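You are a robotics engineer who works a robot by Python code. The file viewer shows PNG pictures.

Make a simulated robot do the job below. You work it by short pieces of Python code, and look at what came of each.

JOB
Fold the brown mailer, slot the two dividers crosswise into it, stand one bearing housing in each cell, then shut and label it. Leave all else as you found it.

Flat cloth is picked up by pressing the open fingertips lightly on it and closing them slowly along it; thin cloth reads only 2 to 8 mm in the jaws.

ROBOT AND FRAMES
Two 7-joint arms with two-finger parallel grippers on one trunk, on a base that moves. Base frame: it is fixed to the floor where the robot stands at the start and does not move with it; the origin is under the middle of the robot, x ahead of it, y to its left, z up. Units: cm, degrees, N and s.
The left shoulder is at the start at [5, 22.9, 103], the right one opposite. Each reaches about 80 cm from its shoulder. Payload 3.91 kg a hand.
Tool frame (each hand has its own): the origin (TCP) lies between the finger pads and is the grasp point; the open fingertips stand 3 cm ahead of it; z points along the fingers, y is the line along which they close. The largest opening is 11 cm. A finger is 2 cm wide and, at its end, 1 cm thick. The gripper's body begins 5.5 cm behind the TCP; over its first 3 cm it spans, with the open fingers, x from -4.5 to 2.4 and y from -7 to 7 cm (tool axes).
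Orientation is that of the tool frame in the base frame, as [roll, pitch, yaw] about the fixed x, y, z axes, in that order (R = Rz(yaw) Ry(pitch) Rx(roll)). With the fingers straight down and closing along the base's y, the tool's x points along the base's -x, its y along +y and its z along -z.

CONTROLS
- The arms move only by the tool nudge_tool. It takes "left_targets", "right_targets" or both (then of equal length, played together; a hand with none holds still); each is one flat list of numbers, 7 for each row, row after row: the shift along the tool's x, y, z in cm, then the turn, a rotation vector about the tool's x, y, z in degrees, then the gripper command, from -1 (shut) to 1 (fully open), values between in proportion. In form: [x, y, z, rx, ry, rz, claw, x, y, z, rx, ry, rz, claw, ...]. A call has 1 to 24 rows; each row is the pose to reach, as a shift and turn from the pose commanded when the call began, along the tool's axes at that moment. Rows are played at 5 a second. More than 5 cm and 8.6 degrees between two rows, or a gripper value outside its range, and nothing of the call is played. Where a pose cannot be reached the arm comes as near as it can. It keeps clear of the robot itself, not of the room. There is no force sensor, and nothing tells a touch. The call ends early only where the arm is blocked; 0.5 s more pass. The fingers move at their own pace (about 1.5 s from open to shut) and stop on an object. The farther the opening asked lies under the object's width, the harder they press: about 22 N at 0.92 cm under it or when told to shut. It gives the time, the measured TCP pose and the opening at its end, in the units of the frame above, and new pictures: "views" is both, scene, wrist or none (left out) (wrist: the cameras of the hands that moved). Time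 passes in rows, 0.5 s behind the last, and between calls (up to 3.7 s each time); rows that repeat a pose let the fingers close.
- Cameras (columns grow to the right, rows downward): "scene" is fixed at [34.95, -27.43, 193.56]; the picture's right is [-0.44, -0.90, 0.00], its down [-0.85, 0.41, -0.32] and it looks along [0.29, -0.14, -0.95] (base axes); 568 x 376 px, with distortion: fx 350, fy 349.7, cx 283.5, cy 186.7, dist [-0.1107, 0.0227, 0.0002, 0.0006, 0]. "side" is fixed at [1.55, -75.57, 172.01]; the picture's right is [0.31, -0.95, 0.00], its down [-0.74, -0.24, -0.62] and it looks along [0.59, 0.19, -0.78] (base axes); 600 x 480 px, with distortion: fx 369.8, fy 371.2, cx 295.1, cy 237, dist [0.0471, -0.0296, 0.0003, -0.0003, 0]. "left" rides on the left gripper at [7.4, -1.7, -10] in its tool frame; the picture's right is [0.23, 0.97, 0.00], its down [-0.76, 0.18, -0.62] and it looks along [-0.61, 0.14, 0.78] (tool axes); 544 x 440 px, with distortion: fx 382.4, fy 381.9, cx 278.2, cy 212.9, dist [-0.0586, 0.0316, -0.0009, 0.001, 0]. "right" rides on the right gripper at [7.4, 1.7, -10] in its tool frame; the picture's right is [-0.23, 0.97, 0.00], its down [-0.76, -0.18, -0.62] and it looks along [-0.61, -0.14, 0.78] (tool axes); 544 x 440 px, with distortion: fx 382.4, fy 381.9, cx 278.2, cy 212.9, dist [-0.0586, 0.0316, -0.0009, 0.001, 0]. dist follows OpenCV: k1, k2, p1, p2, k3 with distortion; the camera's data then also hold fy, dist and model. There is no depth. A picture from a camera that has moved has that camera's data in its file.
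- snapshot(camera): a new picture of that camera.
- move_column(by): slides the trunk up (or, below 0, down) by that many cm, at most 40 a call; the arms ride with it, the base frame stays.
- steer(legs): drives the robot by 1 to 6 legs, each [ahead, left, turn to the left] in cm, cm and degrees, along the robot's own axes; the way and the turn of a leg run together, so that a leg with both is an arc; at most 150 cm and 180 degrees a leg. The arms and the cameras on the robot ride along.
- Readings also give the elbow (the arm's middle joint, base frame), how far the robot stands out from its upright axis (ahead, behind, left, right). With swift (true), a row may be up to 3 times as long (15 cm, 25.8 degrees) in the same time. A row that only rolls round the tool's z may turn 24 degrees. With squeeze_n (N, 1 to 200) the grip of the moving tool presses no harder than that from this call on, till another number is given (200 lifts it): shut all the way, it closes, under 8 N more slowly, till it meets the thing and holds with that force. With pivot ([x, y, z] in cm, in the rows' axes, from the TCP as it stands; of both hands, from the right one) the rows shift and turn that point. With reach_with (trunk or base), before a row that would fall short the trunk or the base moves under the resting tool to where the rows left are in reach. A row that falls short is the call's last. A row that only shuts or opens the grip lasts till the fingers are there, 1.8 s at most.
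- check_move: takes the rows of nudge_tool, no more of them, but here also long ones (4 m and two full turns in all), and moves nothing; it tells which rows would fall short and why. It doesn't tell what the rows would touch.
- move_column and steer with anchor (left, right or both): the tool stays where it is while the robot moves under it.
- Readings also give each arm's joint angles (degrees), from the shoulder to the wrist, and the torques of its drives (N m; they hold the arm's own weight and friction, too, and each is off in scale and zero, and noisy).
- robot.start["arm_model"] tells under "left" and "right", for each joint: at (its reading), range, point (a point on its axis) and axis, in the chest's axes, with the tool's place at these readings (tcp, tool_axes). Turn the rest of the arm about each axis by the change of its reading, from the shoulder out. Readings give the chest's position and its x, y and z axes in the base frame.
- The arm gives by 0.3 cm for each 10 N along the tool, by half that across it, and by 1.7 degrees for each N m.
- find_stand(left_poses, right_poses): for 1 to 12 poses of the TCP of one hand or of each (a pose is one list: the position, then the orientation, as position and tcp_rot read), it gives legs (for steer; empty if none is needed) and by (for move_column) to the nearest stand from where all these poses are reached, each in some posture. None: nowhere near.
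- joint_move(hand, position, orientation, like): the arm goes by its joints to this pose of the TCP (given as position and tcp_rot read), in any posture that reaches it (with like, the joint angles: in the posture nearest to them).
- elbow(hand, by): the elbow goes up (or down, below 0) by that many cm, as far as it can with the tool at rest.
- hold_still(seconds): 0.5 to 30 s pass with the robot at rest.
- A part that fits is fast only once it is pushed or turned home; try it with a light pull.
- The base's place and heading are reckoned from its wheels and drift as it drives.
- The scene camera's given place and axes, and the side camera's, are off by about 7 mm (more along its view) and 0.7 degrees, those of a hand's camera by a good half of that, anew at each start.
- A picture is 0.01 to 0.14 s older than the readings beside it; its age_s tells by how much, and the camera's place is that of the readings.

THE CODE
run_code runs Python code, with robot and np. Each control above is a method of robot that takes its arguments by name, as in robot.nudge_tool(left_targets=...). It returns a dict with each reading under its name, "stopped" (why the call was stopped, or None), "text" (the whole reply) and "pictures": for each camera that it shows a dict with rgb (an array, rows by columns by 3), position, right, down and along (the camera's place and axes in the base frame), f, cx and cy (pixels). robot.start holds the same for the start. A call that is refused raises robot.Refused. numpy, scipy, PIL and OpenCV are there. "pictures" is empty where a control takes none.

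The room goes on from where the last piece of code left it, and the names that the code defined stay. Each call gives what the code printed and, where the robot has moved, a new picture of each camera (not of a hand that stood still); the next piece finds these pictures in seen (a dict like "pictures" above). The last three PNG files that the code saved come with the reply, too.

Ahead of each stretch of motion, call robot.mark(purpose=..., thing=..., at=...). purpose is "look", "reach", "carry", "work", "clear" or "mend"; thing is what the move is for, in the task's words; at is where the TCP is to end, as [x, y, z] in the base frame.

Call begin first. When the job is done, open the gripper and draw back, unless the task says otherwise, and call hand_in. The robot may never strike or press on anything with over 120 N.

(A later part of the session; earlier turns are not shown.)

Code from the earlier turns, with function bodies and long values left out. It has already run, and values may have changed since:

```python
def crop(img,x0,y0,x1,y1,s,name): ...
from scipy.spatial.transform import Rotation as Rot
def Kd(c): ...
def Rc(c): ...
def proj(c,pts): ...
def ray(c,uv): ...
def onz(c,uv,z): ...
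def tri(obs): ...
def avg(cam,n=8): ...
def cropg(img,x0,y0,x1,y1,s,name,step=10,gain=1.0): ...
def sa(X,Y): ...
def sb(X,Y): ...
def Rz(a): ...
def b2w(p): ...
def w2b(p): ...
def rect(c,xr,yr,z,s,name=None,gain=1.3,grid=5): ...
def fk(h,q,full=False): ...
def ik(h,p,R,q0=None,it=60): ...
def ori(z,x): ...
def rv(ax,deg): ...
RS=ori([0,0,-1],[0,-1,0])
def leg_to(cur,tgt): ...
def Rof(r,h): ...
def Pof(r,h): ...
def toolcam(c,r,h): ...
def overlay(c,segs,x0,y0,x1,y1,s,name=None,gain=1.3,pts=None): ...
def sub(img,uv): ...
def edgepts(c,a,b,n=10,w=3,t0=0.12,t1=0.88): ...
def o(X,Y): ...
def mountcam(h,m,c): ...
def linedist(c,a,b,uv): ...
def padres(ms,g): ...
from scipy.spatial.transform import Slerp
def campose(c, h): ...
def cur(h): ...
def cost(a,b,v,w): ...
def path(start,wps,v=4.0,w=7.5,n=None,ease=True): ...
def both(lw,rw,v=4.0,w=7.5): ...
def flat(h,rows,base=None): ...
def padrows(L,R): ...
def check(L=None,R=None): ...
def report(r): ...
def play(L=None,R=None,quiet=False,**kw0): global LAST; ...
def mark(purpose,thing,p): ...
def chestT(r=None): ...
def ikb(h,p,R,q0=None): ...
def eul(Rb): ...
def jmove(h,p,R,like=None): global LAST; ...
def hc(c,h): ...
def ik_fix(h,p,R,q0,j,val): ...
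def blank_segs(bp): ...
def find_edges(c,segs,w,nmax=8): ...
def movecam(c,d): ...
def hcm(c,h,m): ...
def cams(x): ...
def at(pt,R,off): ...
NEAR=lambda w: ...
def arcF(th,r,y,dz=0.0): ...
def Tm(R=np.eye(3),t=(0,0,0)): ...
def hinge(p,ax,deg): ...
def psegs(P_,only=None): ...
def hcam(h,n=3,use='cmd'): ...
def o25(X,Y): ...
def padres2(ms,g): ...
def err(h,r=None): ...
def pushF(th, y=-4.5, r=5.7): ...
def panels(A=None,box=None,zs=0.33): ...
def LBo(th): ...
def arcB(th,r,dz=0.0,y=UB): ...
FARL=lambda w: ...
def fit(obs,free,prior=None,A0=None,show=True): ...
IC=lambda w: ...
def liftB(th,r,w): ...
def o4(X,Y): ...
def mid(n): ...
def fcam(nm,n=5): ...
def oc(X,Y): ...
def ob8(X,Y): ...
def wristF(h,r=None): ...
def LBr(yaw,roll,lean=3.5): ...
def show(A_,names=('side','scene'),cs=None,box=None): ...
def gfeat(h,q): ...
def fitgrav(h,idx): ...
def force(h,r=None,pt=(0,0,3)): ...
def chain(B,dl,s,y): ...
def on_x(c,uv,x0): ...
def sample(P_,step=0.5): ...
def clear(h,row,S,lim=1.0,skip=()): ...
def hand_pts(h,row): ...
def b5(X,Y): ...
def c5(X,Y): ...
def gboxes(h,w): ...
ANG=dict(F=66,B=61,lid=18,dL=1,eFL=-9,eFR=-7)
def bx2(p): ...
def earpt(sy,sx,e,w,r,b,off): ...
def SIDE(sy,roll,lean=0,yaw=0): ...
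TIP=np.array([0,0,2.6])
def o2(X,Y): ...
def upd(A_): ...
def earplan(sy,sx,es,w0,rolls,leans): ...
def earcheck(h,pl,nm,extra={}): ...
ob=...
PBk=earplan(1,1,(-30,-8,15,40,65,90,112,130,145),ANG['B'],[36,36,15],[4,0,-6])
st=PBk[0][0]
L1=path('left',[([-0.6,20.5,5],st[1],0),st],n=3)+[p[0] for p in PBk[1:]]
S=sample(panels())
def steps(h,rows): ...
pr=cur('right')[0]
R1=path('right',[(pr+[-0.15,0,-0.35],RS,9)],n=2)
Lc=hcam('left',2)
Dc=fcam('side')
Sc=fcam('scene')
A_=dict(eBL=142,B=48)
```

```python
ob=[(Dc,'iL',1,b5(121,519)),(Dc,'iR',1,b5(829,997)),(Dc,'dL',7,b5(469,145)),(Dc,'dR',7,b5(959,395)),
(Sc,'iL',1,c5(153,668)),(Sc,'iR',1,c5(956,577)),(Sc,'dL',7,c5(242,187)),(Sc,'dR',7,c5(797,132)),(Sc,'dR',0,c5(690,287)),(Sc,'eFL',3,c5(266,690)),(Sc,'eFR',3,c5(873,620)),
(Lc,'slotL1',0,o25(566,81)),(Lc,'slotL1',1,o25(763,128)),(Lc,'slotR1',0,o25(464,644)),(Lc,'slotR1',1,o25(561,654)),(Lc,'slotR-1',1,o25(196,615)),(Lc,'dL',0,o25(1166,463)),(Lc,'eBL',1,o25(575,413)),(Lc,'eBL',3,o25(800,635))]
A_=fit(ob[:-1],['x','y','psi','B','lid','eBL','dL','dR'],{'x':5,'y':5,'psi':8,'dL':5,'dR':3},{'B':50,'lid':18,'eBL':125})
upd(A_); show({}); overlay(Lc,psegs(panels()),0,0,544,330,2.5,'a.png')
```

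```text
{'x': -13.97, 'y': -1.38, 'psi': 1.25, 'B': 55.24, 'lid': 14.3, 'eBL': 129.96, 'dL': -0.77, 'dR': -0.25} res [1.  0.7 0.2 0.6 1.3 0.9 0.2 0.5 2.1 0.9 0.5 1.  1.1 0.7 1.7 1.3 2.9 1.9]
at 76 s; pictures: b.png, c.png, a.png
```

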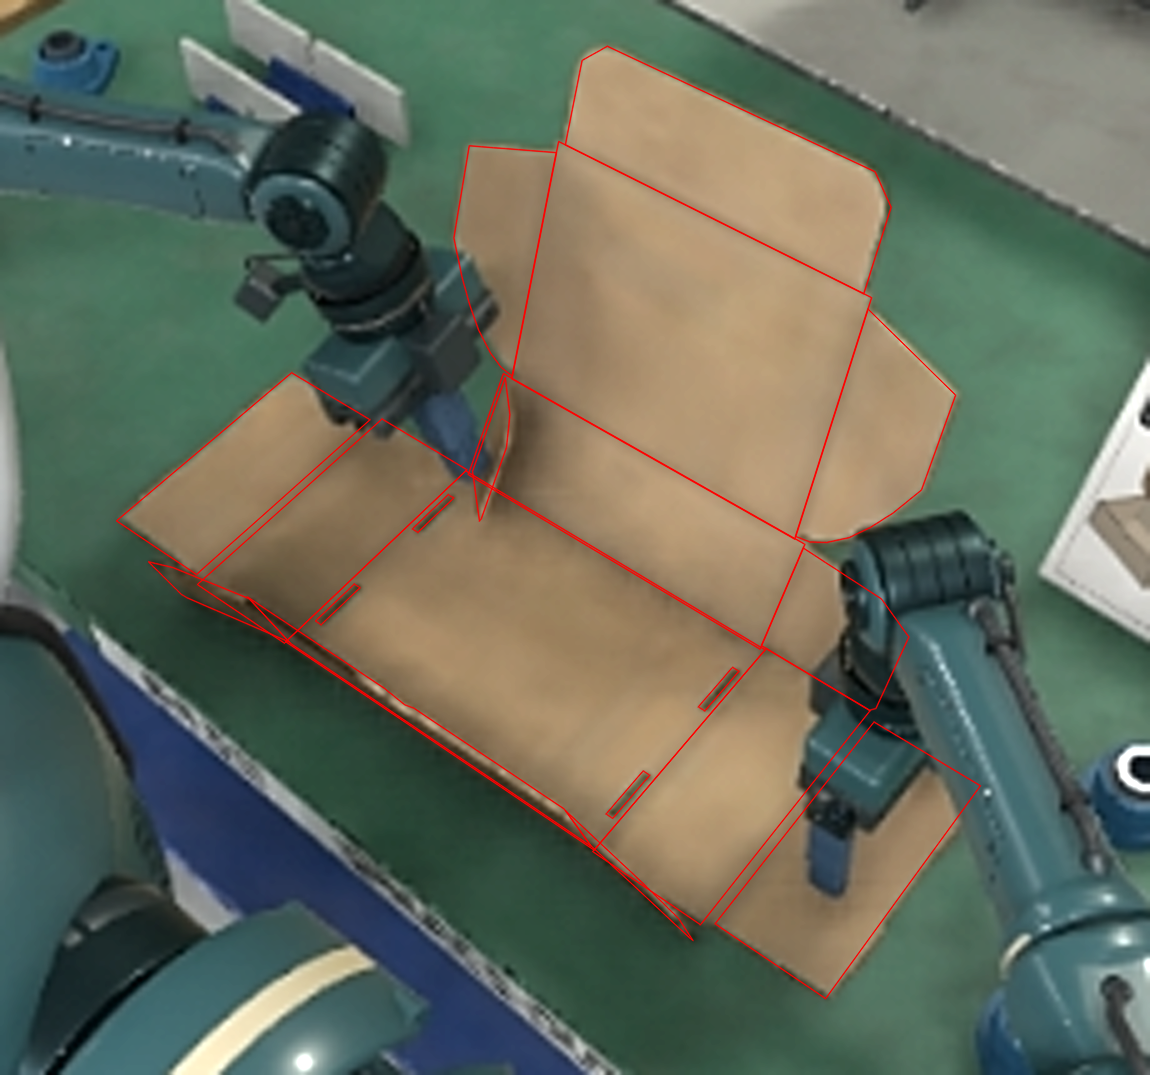

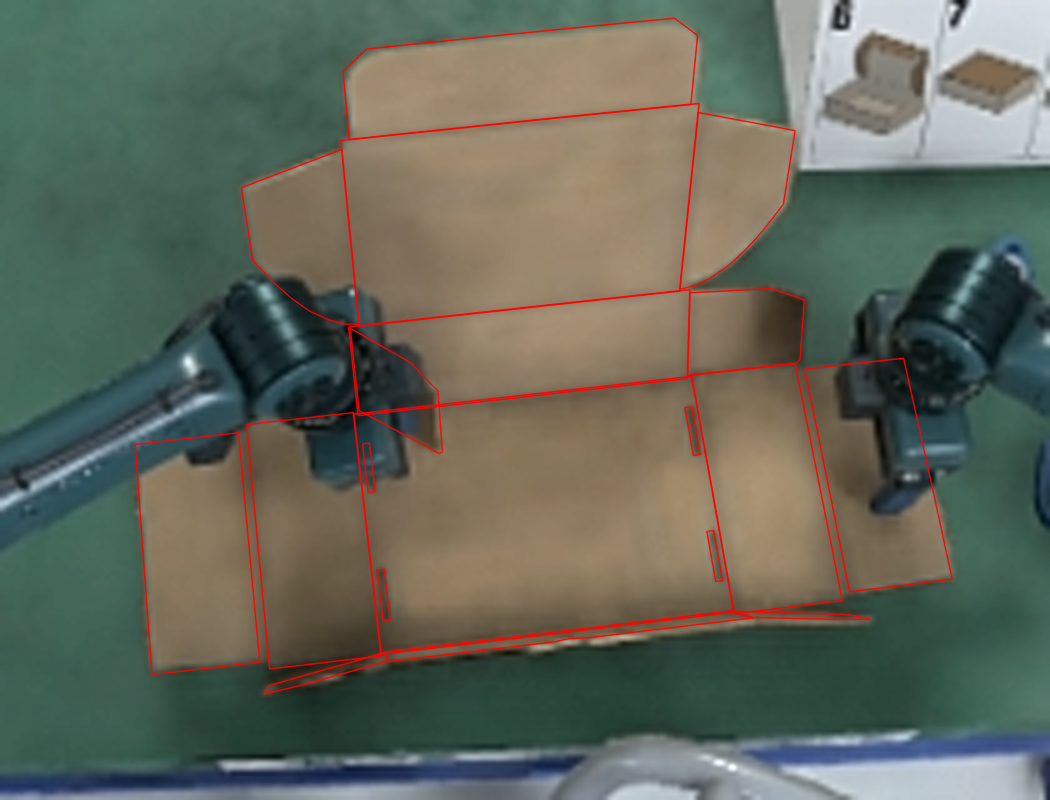

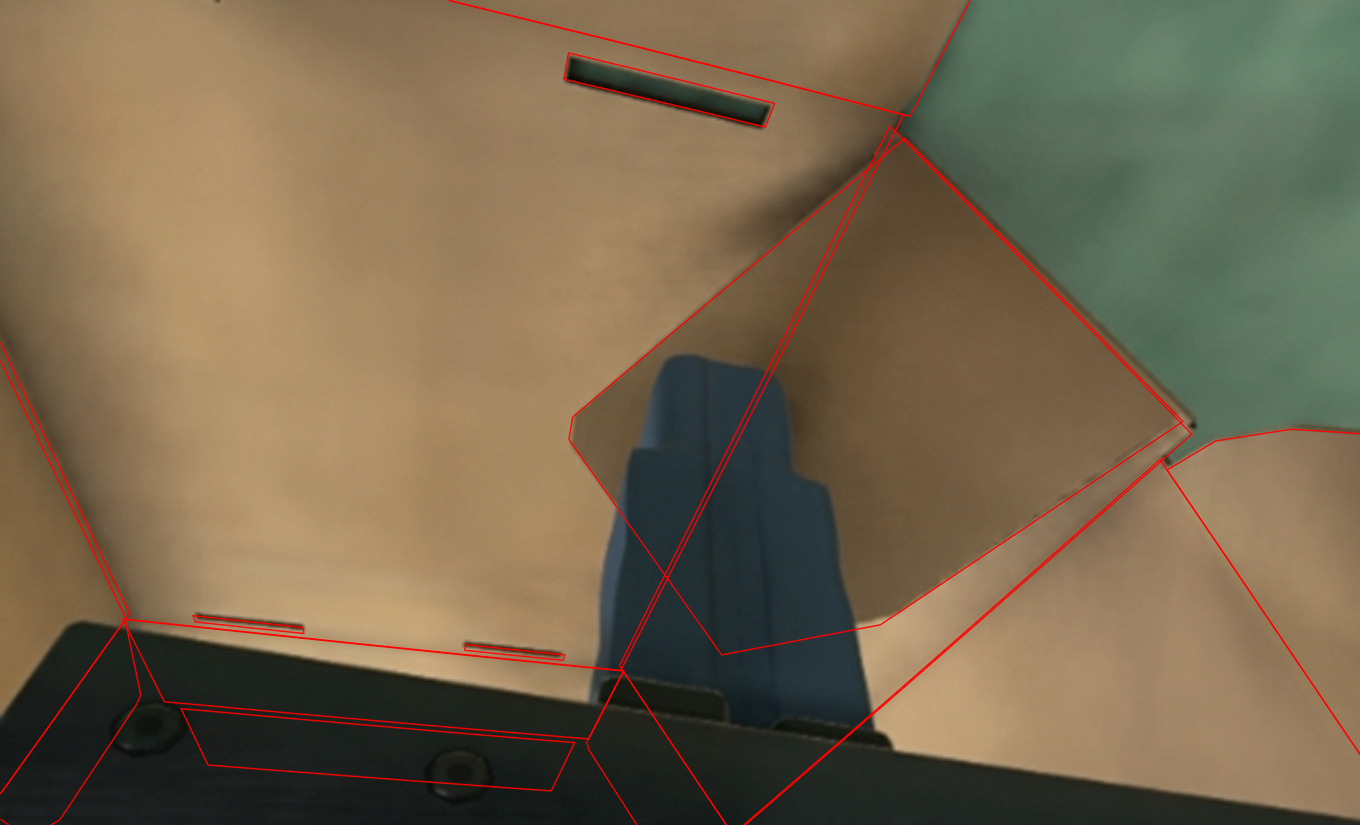

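```python
import inspect
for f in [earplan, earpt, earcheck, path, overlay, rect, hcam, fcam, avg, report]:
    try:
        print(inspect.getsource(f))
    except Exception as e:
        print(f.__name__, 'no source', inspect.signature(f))
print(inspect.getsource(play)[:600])
Dc=fcam('side'); Sc=fcam('scene'); show({})
```

```text
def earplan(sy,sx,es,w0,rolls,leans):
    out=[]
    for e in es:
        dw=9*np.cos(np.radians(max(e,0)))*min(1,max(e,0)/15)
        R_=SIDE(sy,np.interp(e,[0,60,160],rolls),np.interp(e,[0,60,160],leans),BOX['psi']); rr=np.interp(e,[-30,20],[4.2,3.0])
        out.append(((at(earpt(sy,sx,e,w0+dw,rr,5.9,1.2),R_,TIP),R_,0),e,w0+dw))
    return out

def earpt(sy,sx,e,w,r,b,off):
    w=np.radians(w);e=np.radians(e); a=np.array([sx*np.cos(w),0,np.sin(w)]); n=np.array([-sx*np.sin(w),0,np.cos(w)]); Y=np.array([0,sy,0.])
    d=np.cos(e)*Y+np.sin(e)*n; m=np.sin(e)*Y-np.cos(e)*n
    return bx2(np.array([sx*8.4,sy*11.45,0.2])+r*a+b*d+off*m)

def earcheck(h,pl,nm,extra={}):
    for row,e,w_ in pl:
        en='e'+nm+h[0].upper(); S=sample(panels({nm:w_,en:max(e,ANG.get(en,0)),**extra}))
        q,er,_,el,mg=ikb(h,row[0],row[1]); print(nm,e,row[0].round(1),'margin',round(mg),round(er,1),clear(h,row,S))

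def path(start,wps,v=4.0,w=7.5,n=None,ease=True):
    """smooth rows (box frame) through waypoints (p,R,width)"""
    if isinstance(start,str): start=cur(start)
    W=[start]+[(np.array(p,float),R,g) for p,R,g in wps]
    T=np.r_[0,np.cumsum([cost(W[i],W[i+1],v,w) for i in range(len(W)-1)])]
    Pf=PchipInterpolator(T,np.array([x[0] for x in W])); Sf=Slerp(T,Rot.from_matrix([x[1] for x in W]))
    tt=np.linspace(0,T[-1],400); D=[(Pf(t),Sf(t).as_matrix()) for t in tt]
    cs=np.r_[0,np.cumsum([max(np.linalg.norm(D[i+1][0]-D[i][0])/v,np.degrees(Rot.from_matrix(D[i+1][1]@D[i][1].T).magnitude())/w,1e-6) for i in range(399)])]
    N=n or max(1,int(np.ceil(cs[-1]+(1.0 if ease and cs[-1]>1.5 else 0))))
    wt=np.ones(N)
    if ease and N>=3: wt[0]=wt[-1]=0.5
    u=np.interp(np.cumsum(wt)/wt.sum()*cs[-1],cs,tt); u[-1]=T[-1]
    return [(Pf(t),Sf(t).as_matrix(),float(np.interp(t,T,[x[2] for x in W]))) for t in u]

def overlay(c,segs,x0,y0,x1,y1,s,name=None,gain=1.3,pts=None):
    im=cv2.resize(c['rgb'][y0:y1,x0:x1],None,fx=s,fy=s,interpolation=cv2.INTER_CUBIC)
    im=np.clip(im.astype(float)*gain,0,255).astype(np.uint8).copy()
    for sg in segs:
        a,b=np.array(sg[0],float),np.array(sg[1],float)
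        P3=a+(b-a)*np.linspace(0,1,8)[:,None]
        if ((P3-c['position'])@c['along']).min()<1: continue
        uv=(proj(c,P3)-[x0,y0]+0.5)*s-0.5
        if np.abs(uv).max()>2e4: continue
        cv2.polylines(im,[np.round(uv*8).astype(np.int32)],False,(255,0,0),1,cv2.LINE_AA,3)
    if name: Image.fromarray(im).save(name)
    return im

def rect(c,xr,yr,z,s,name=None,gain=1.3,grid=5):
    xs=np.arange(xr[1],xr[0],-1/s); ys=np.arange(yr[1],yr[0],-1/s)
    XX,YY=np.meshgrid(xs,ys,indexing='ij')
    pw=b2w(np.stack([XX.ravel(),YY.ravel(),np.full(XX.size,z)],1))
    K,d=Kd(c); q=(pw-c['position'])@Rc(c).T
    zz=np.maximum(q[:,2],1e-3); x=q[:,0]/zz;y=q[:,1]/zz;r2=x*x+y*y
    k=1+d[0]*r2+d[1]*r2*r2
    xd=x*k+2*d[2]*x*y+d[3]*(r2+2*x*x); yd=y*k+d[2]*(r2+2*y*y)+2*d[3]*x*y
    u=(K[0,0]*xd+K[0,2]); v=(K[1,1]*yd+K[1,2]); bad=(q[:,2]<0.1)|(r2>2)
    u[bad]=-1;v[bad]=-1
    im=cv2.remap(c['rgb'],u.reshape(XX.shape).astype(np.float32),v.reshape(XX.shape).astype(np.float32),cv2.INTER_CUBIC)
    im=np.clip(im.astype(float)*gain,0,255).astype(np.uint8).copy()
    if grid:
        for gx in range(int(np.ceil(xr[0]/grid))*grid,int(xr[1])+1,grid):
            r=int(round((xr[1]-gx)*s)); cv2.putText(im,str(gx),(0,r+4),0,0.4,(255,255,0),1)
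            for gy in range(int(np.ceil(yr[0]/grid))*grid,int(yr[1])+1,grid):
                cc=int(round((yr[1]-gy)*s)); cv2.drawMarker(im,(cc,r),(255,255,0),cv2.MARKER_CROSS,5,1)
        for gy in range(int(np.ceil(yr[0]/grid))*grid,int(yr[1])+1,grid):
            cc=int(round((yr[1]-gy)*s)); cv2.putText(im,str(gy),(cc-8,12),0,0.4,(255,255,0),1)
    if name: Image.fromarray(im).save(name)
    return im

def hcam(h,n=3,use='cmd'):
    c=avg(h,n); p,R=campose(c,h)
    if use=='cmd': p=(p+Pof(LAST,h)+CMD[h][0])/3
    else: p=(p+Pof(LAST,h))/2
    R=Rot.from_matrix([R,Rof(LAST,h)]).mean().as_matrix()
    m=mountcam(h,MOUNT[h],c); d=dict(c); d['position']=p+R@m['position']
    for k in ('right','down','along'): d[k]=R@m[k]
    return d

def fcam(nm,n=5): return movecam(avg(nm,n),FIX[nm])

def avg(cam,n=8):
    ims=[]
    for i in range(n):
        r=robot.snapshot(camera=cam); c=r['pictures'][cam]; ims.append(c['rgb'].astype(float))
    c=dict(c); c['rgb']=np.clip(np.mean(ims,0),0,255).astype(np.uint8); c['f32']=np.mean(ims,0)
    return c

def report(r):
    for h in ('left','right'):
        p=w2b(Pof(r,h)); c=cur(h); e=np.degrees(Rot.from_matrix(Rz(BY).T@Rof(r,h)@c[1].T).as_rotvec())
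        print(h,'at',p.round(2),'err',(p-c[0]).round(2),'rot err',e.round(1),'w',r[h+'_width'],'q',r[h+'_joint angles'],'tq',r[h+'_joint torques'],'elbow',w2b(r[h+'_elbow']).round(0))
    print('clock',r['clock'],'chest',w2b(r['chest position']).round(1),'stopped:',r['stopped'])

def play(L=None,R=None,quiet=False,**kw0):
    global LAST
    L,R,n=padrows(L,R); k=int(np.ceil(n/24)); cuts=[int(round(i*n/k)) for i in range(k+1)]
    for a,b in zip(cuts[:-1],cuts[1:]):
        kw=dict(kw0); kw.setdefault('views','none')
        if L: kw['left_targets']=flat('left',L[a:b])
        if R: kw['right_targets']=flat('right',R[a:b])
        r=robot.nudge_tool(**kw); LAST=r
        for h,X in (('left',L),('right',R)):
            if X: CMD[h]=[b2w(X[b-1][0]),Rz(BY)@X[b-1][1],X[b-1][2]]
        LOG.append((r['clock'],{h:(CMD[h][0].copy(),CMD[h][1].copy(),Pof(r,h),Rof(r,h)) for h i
at 76 s; pictures: b.png, c.png
```

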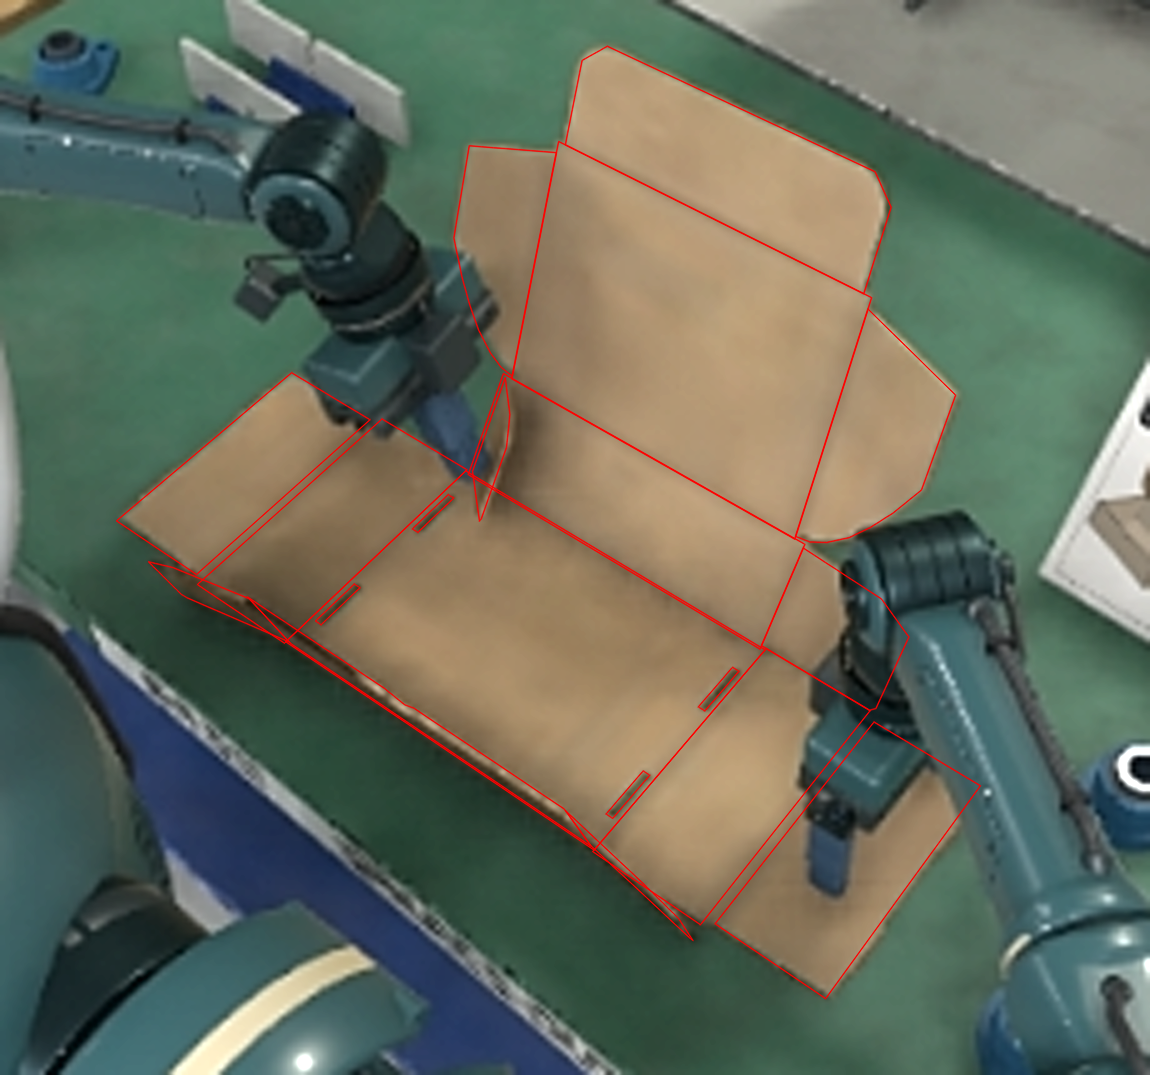

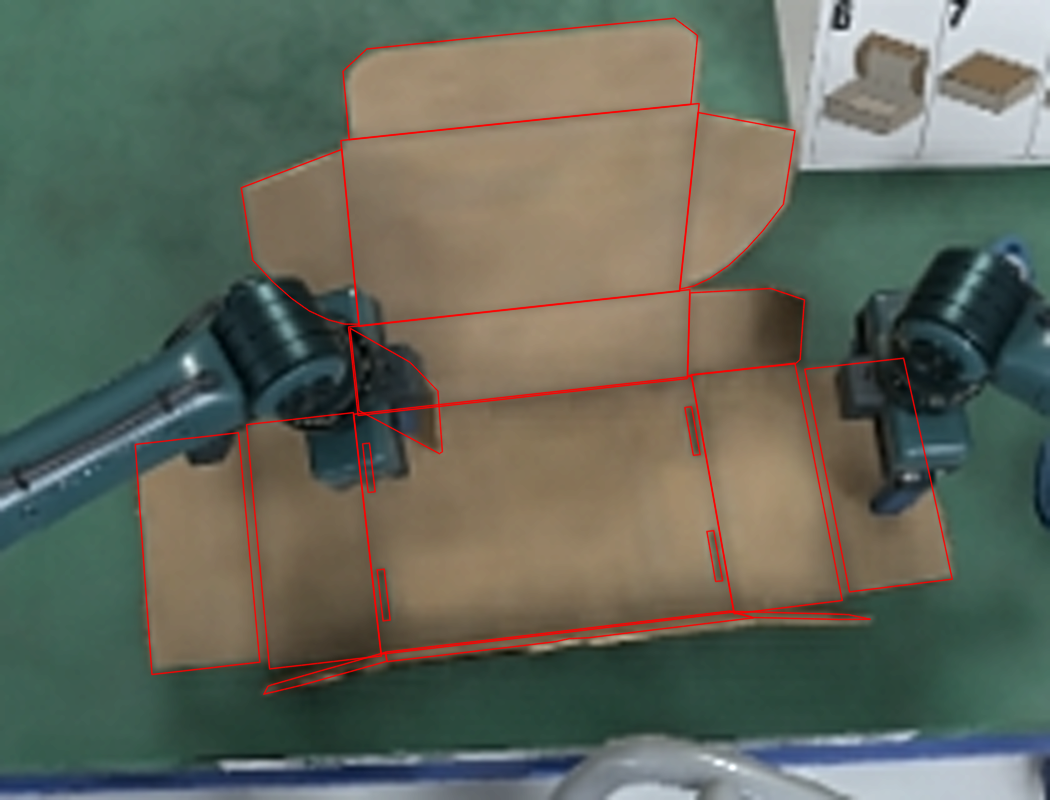

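```python
print(cur('left')[0], force('left'), force('right'))
pl=earplan(1,1,(130,140,150,158),ANG['B'],[28,22,16],[-8,-6,-5])
earcheck('left',pl,'B')
print(steps('left',[r for r,_,_ in pl]))
plF=earplan(1,-1,(-32,-15,0,20,40,60,80,100,120,140,152),ANG['F'],[28,24,12],[20,12,4])
earcheck('left',plF,'F',{'eBL':80})
```

```text
[-8.71014122  8.38269105  7.83250377] [-0.5  0.3  0.6] [-2.1 -4.8 23.9]
B 130 [-8.1  8.1  8.4] margin 38 0.0 f+/eBL:0.2 f-/eBL:0.5
B 140 [-7.5  7.2  8. ] margin 38 0.0 f+/eBL:0.2 f-/eBL:0.6
B 150 [-6.9  6.5  7.6] margin 38 0.0 f+/eBL:0.1 f-/eBL:0.8
B 158 [-6.3  5.9  7.1] margin 38 0.0 f+/eBL:0.2 f-/eBL:0.9
[(0.9, 3.0), (1.1, 0.6), (1.1, 0.6), (0.9, 0.5)]
F -32 [-27.1  15.4   5.2] margin 14 0.0 f+/eFL:-0.1
F -15 [-25.6  16.4   5.3] margin 17 0.0 f+/eFL:-0.2 f-/eFL:-0.0
F 0 [-24.1  17.    5.4] margin 20 0.0 f+/eFL:-0.4 f-/eFL:-0.4
F 20 [-21.6  17.    5.5] margin 24 0.0 f+/eFL:-0.7 f-/eFL:0.2
F 40 [-19.8  16.3   5.9] margin 27 0.0 f+/eFL:-0.3 f-/eFL:0.6
F 60 [-18.4  15.    6.4] margin 28 0.0 f+/eFL:0.0 f-/eFL:0.4
F 80 [-17.6  13.2   6.9] margin 29 0.0 f+/eFL:0.1 f-/eFL:0.3
F 100 [-17.5  11.    7.3] margin 30 0.0 f+/eFL:0.3 f-/eFL:0.2
F 120 [-18.    8.8   7.5] margin 29 0.0 f+/eFL:0.4 f-/eFL:0.0
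F 140 [-19.2   6.9   7.3] margin 27 0.0 f+/eFL:0.6 f-/eFL:0.2
F 152 [-20.1   5.9   7. ] margin 26 0.0 f+/eFL:0.8 f-/eFL:0.0
at 76 s; pictures: none, as the robot has not moved
```

```python
pl=earplan(1,1,(140,150,158),ANG['B'],[28,22,17],[-8,-6,-5])
rows=path('left',[r for r,_,_ in pl],v=1.2)
print(steps('left',rows))
mark('work','brown mailer: fold back-left ear in',rows[-1][0])
r=play(L=rows)
print(force('left'),force('right'))
Dc=fcam('side'); Sc=fcam('scene'); show({'eBL':155,'B':48})
```

```text
[(0.5, 0.8), (0.9, 1.7), (0.9, 0.6), (0.9, 0.4), (0.5, 0.2)]
left at [-6.28  5.96  7.09] err [ 0.05 -0.03 -0.05] rot err [-0.1  0.1  0. ] w 0.0 q [88.9, 29.9, -88.4, 94.4, 92.0, -73.5, -25.6] tq [13.15, -0.03, 6.41, -0.48, -0.11, 0.3, -0.04] elbow [-22.  37.  25.]
right at [-10.81 -24.67   3.27] err [ 0.34 -0.07  1.02] rot err [-0.3 -0.1 -0.3] w 9.03 q [89.7, 56.2, -95.0, 106.6, 88.2, -85.3, -38.9] tq [2.72, -1.99, -0.63, 0.62, 0.33, 1.1, -0.12] elbow [-31. -47.  25.]
clock 77.3 chest [-55.6   1.   25.1] stopped: None
[-0.8 -0.   0.8] [-2.  -4.7 23.8]
at 77 s; pictures: scene, left, side, b.png, c.png
```

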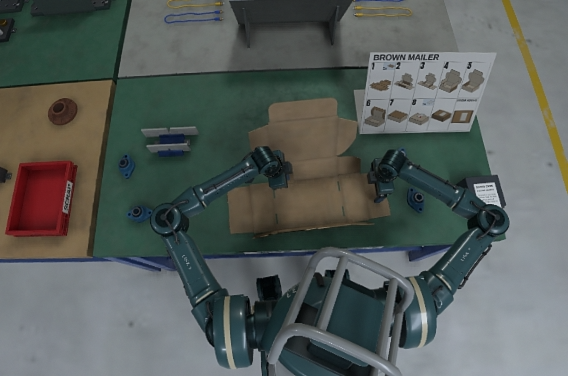

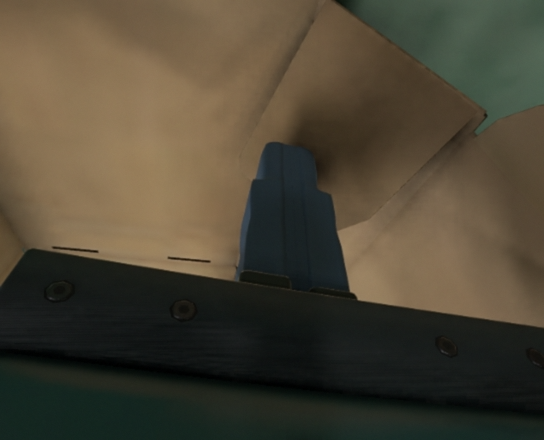

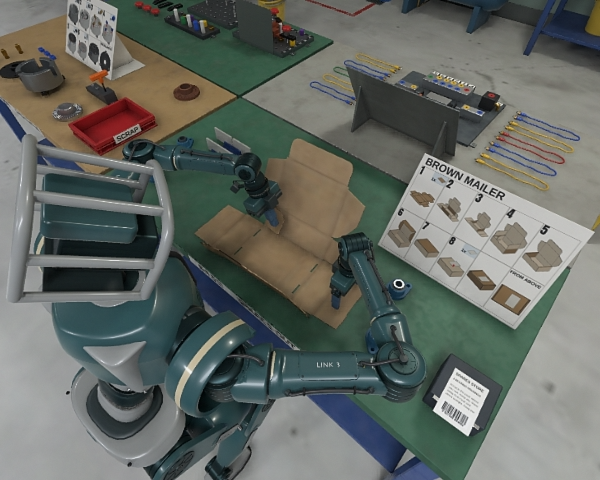

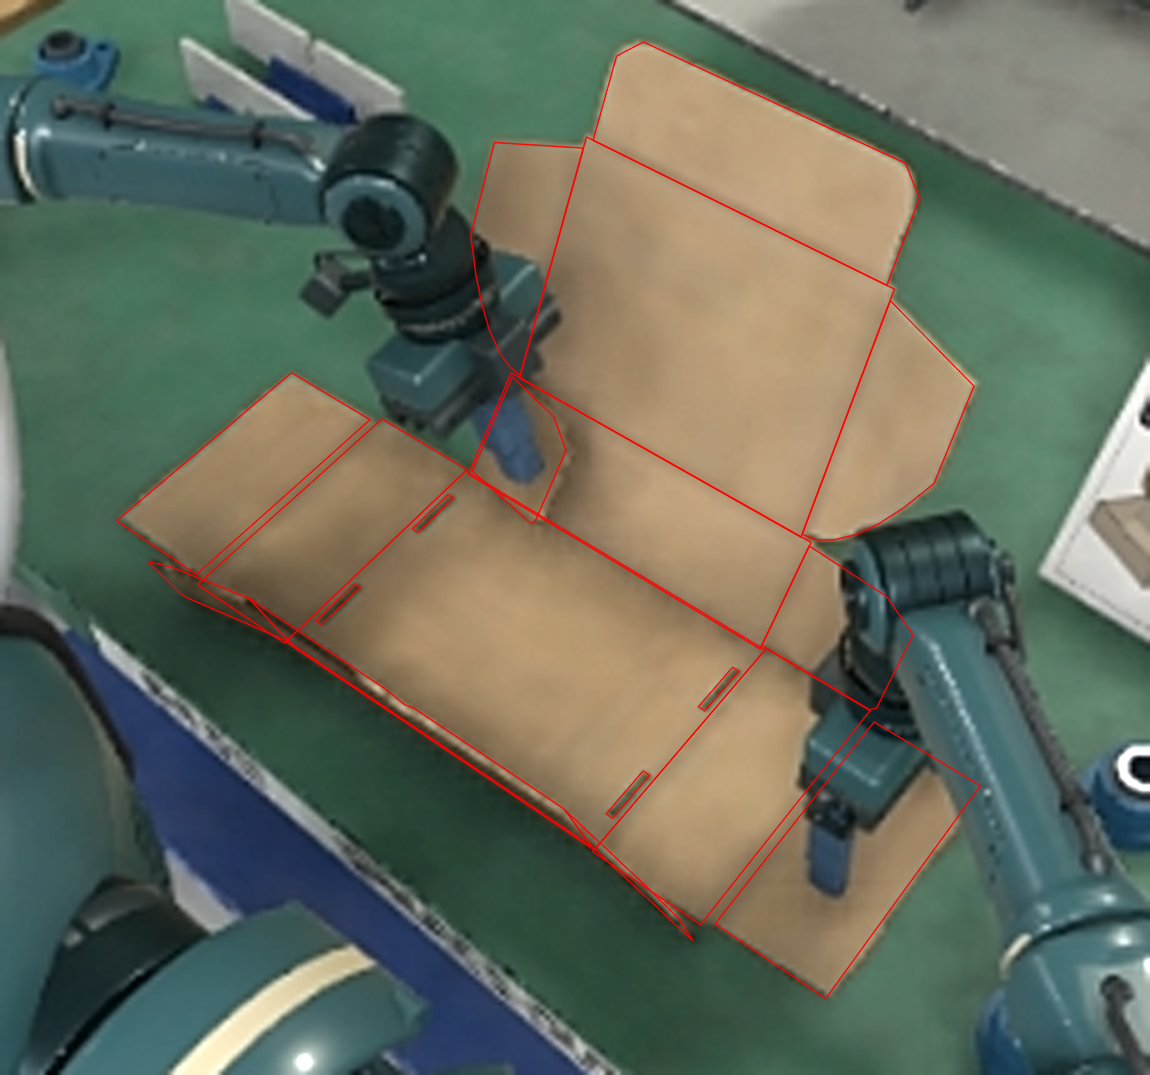

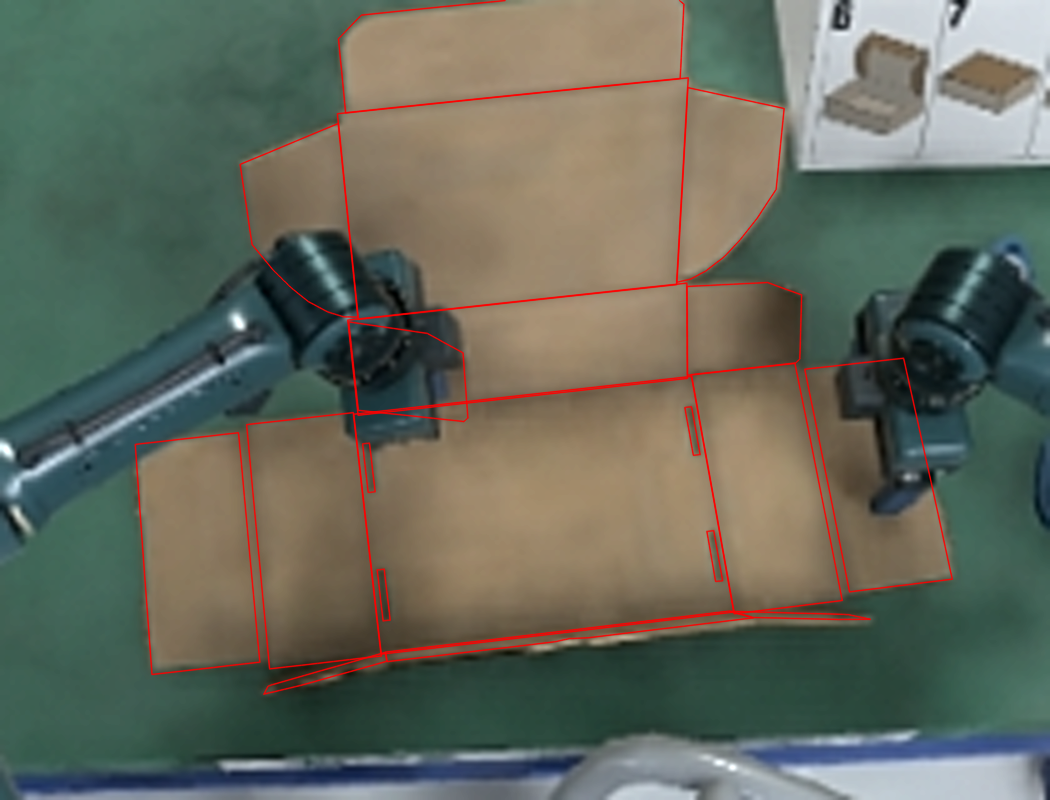

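```python
def blend(a,b,t): return Slerp([0,1],Rot.from_matrix([a,b]))(t).as_matrix()
plF=earplan(1,-1,(-32,-15,0,20,40,60,80,100,120,140,158),ANG['F'],[28,24,12],[20,12,4])
R0=cur('left')[1]; R1=plF[0][0][1]
w1=(at(earpt(1,1,125,52,3.0,7.0,1.2),blend(R0,R1,.15),TIP),blend(R0,R1,.15),0)
w2=(at(bx2([-2,11.5,9.0]),blend(R0,R1,.5),TIP),blend(R0,R1,.5),0)
w3=(at(bx2([-11.5,15.0,10.0]),blend(R0,R1,.9),TIP),blend(R0,R1,.9),0)
tipF=earpt(1,-1,-36,ANG['F'],4.4,6.2,1.2); print(tipF)
w4=(at(tipF+[0,0,3.5],R1,TIP),R1,0); w5=(at(tipF,R1,TIP),R1,0)
rowsA=path('left',[w1,w2,w3,w4,w5],v=3.5)
S=sample(panels({'eBL':85,'B':55}))
for row in rowsA: print(row[0].round(1),round(ikb('left',row[0],row[1])[4]),clear('left',row,S,1.5))
check(L=rowsA)
```

```text
[-28.38212367  14.06984089   3.11399169]
[-7.4  6.9  8. ] 38 rail/dL:1.5
[-9.9  8.5  9.4] 37 f+/eBL:1.2 f-/eBL:1.4
[-12.7   9.8  10.6] 36 
[-15.7  11.   11.3] 32 
[-18.8  12.2  11.8] 27 
[-21.8  13.4  12.1] 22 
[-24.9  14.5  12.2] 17 
[-27.2  15.2  10.2] 13 
[-27.6  15.3   6.9] 12 f+/eFL:0.9
[-27.6  15.3   5.3] 13 f+/eFL:0.3
10 rows: every row is in reach
at 77 s; pictures: scene, side
```

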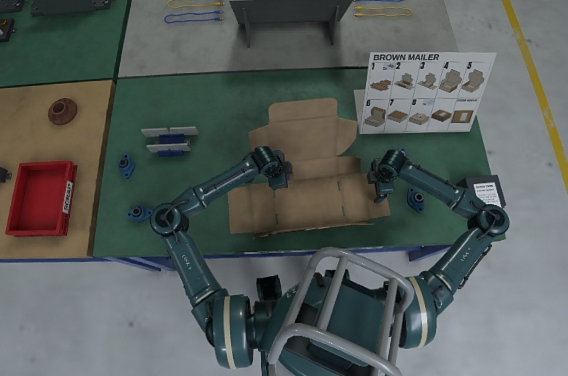

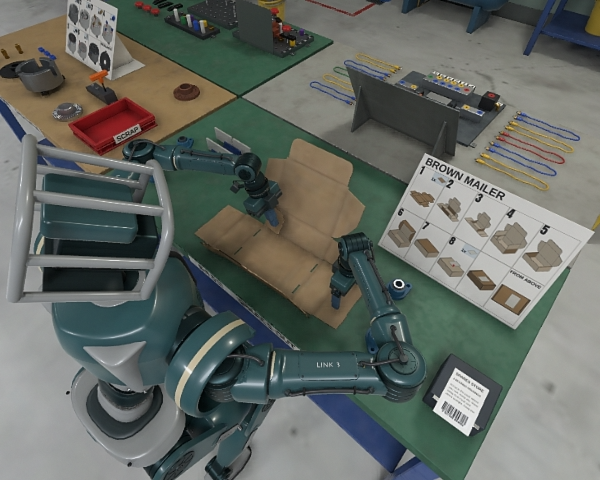

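```python
pr,Rr,wr=cur('right')
rowsR=path('right',[(pr+[0.1,0,-0.6],Rr,wr)],n=len(rowsA))
mark('reach','brown mailer: front-left ear',rowsA[-1][0])
r=play(L=rowsA,R=rowsR)
print(force('left'),force('right'))
Dc=fcam('side'); Sc=fcam('scene'); show({'eBL':85,'B':55})
```

```text
left at [-27.61  15.29   5.28] err [ 0.01 -0.01  0.01] rot err [-0.  -0.  -0.2] w 0.0 q [77.9, 64.1, -86.2, 130.9, 110.7, -69.8, -23.0] tq [8.69, 0.73, 5.42, 0.23, 0.5, 0.17, 0.03] elbow [-36.  51.  22.]
right at [-10.81 -24.66   3.26] err [ 0.24 -0.06  1.61] rot err [-0.3  0.  -0.3] w 9.03 q [89.4, 56.0, -95.0, 106.2, 88.0, -85.1, -39.1] tq [-0.65, -2.66, -3.12, 0.06, -0.35, 2.27, -0.04] elbow [-31. -46.  25.]
clock 80.4 chest [-55.7   1.1  25.3] stopped: None
[-0.4 -1.3 -1.7] [-7.8 -6.8 36.8]
at 80 s; pictures: scene, left, side, b.png, c.png
```

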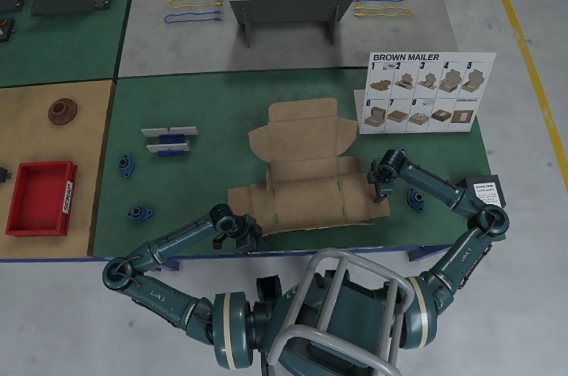

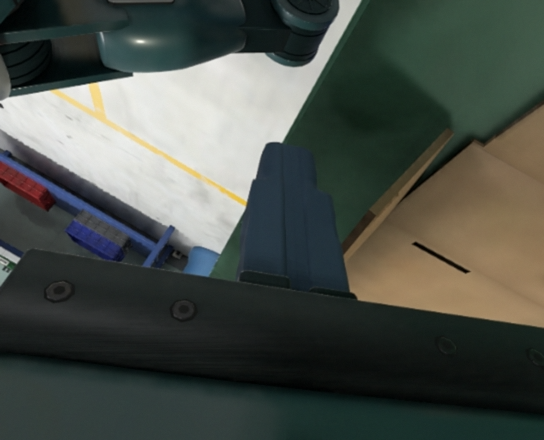

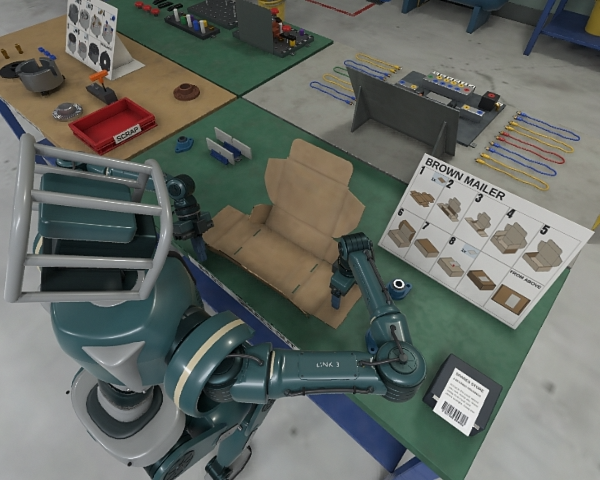

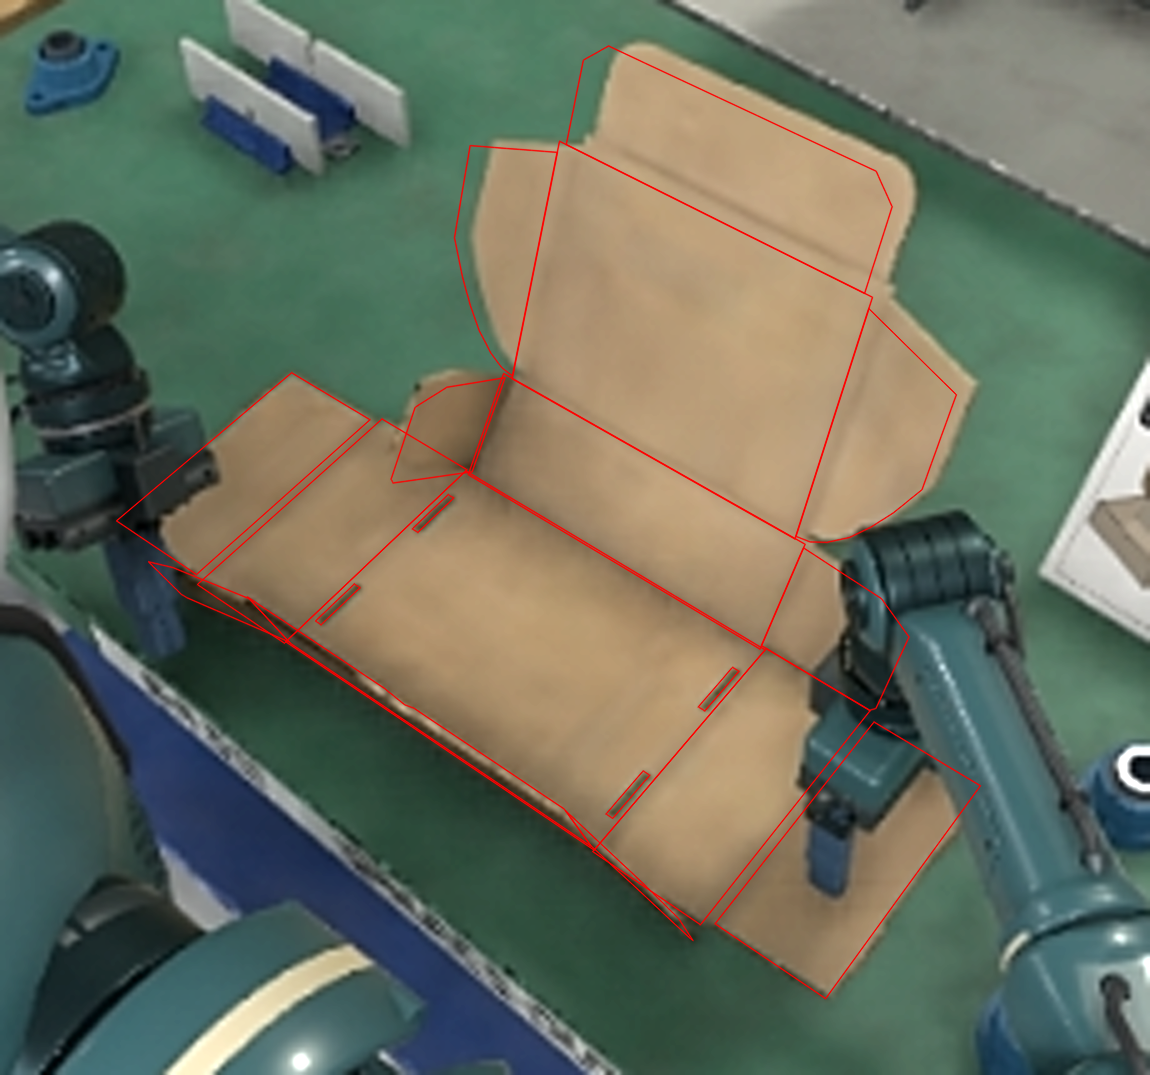

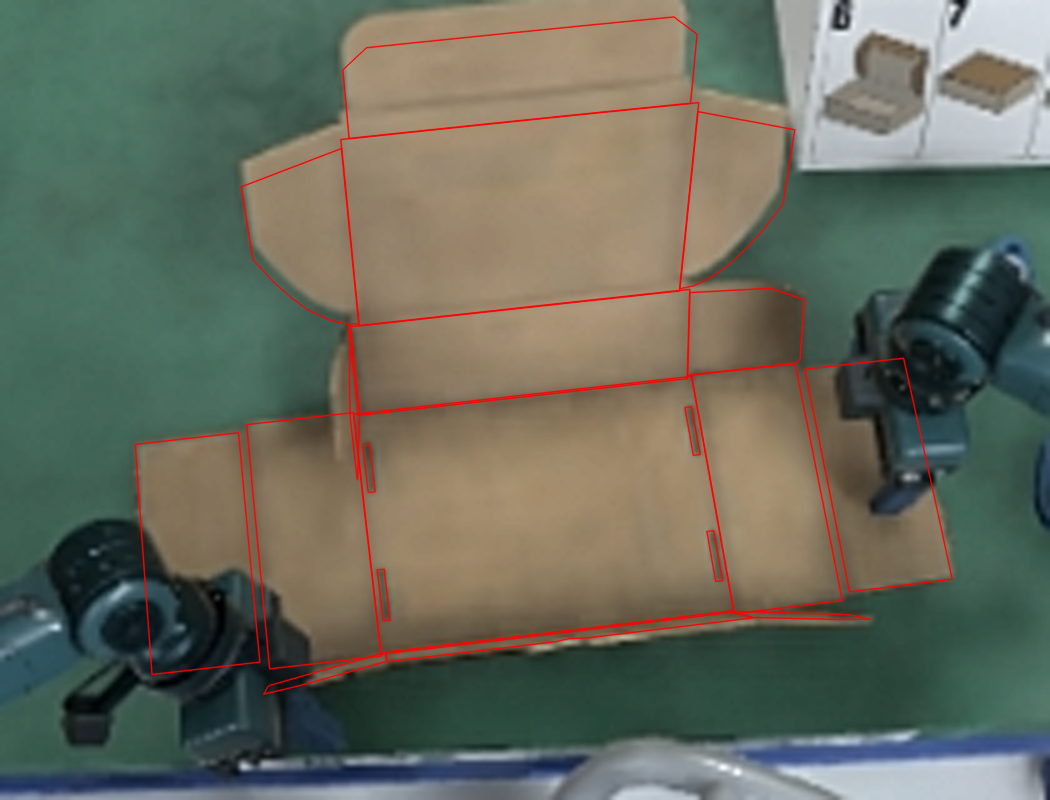

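```python
A_=fit([(Dc,'tuck',3,b5(645,43)),(Dc,'dR',7,b5(977,383)),(Dc,'dL',7,b5(492,141)),(Sc,'dL',7,c5(241,162)),(Sc,'dR',7,c5(785,106)),(Dc,'eBL',3,b5(418,385)),(Sc,'eBL',1,c5(337,459))],['B','lid','eBL'],A0={'B':48,'eBL':77})
upd(A_)
plF=earplan(1,-1,(-15,0,20,40,60,80,100,120,140,160),ANG['F'],[28,24,12],[20,12,4])
rows=path('left',[r for r,_,_ in plF],v=2.0)
print(len(rows)); check(L=rows)
mark('work','brown mailer: fold front-left ear in',rows[-1][0])
r=play(L=rows)
print(force('left'),force('right'))
Dc=fcam('side'); Sc=fcam('scene'); show({'eFL':158,'F':66})
```

```text
{'B': 46.23, 'lid': 16.03, 'eBL': 76.92} res [0.1 0.7 0.9 0.3 0.5 0.8 1.3]
12
12 rows: every row is in reach
left at [-20.69   5.35   6.72] err [ 0.06  0.02 -0.06] rot err [-0.  -0.1 -0. ] w 0.0 q [89.4, 32.7, -89.4, 118.7, 94.4, -78.8, -2.9] tq [10.66, -0.64, 5.49, -0.15, 0.06, 0.28, 0.02] elbow [-24.  39.  25.]
right at [-10.8  -24.66   3.26] err [ 0.25 -0.06  1.61] rot err [-0.3  0.  -0.3] w 9.03 q [89.4, 56.0, -94.9, 106.2, 88.1, -85.2, -39.1] tq [-1.12, -2.84, -3.04, 0.01, -0.31, 2.16, -0.09] elbow [-31. -46.  25.]
clock 83.8 chest [-55.7   1.1  25.2] stopped: None
[-0.   0.9  1.8] [-7.3 -6.6 36.3]
at 84 s; pictures: scene, left, side, b.png, c.png
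```

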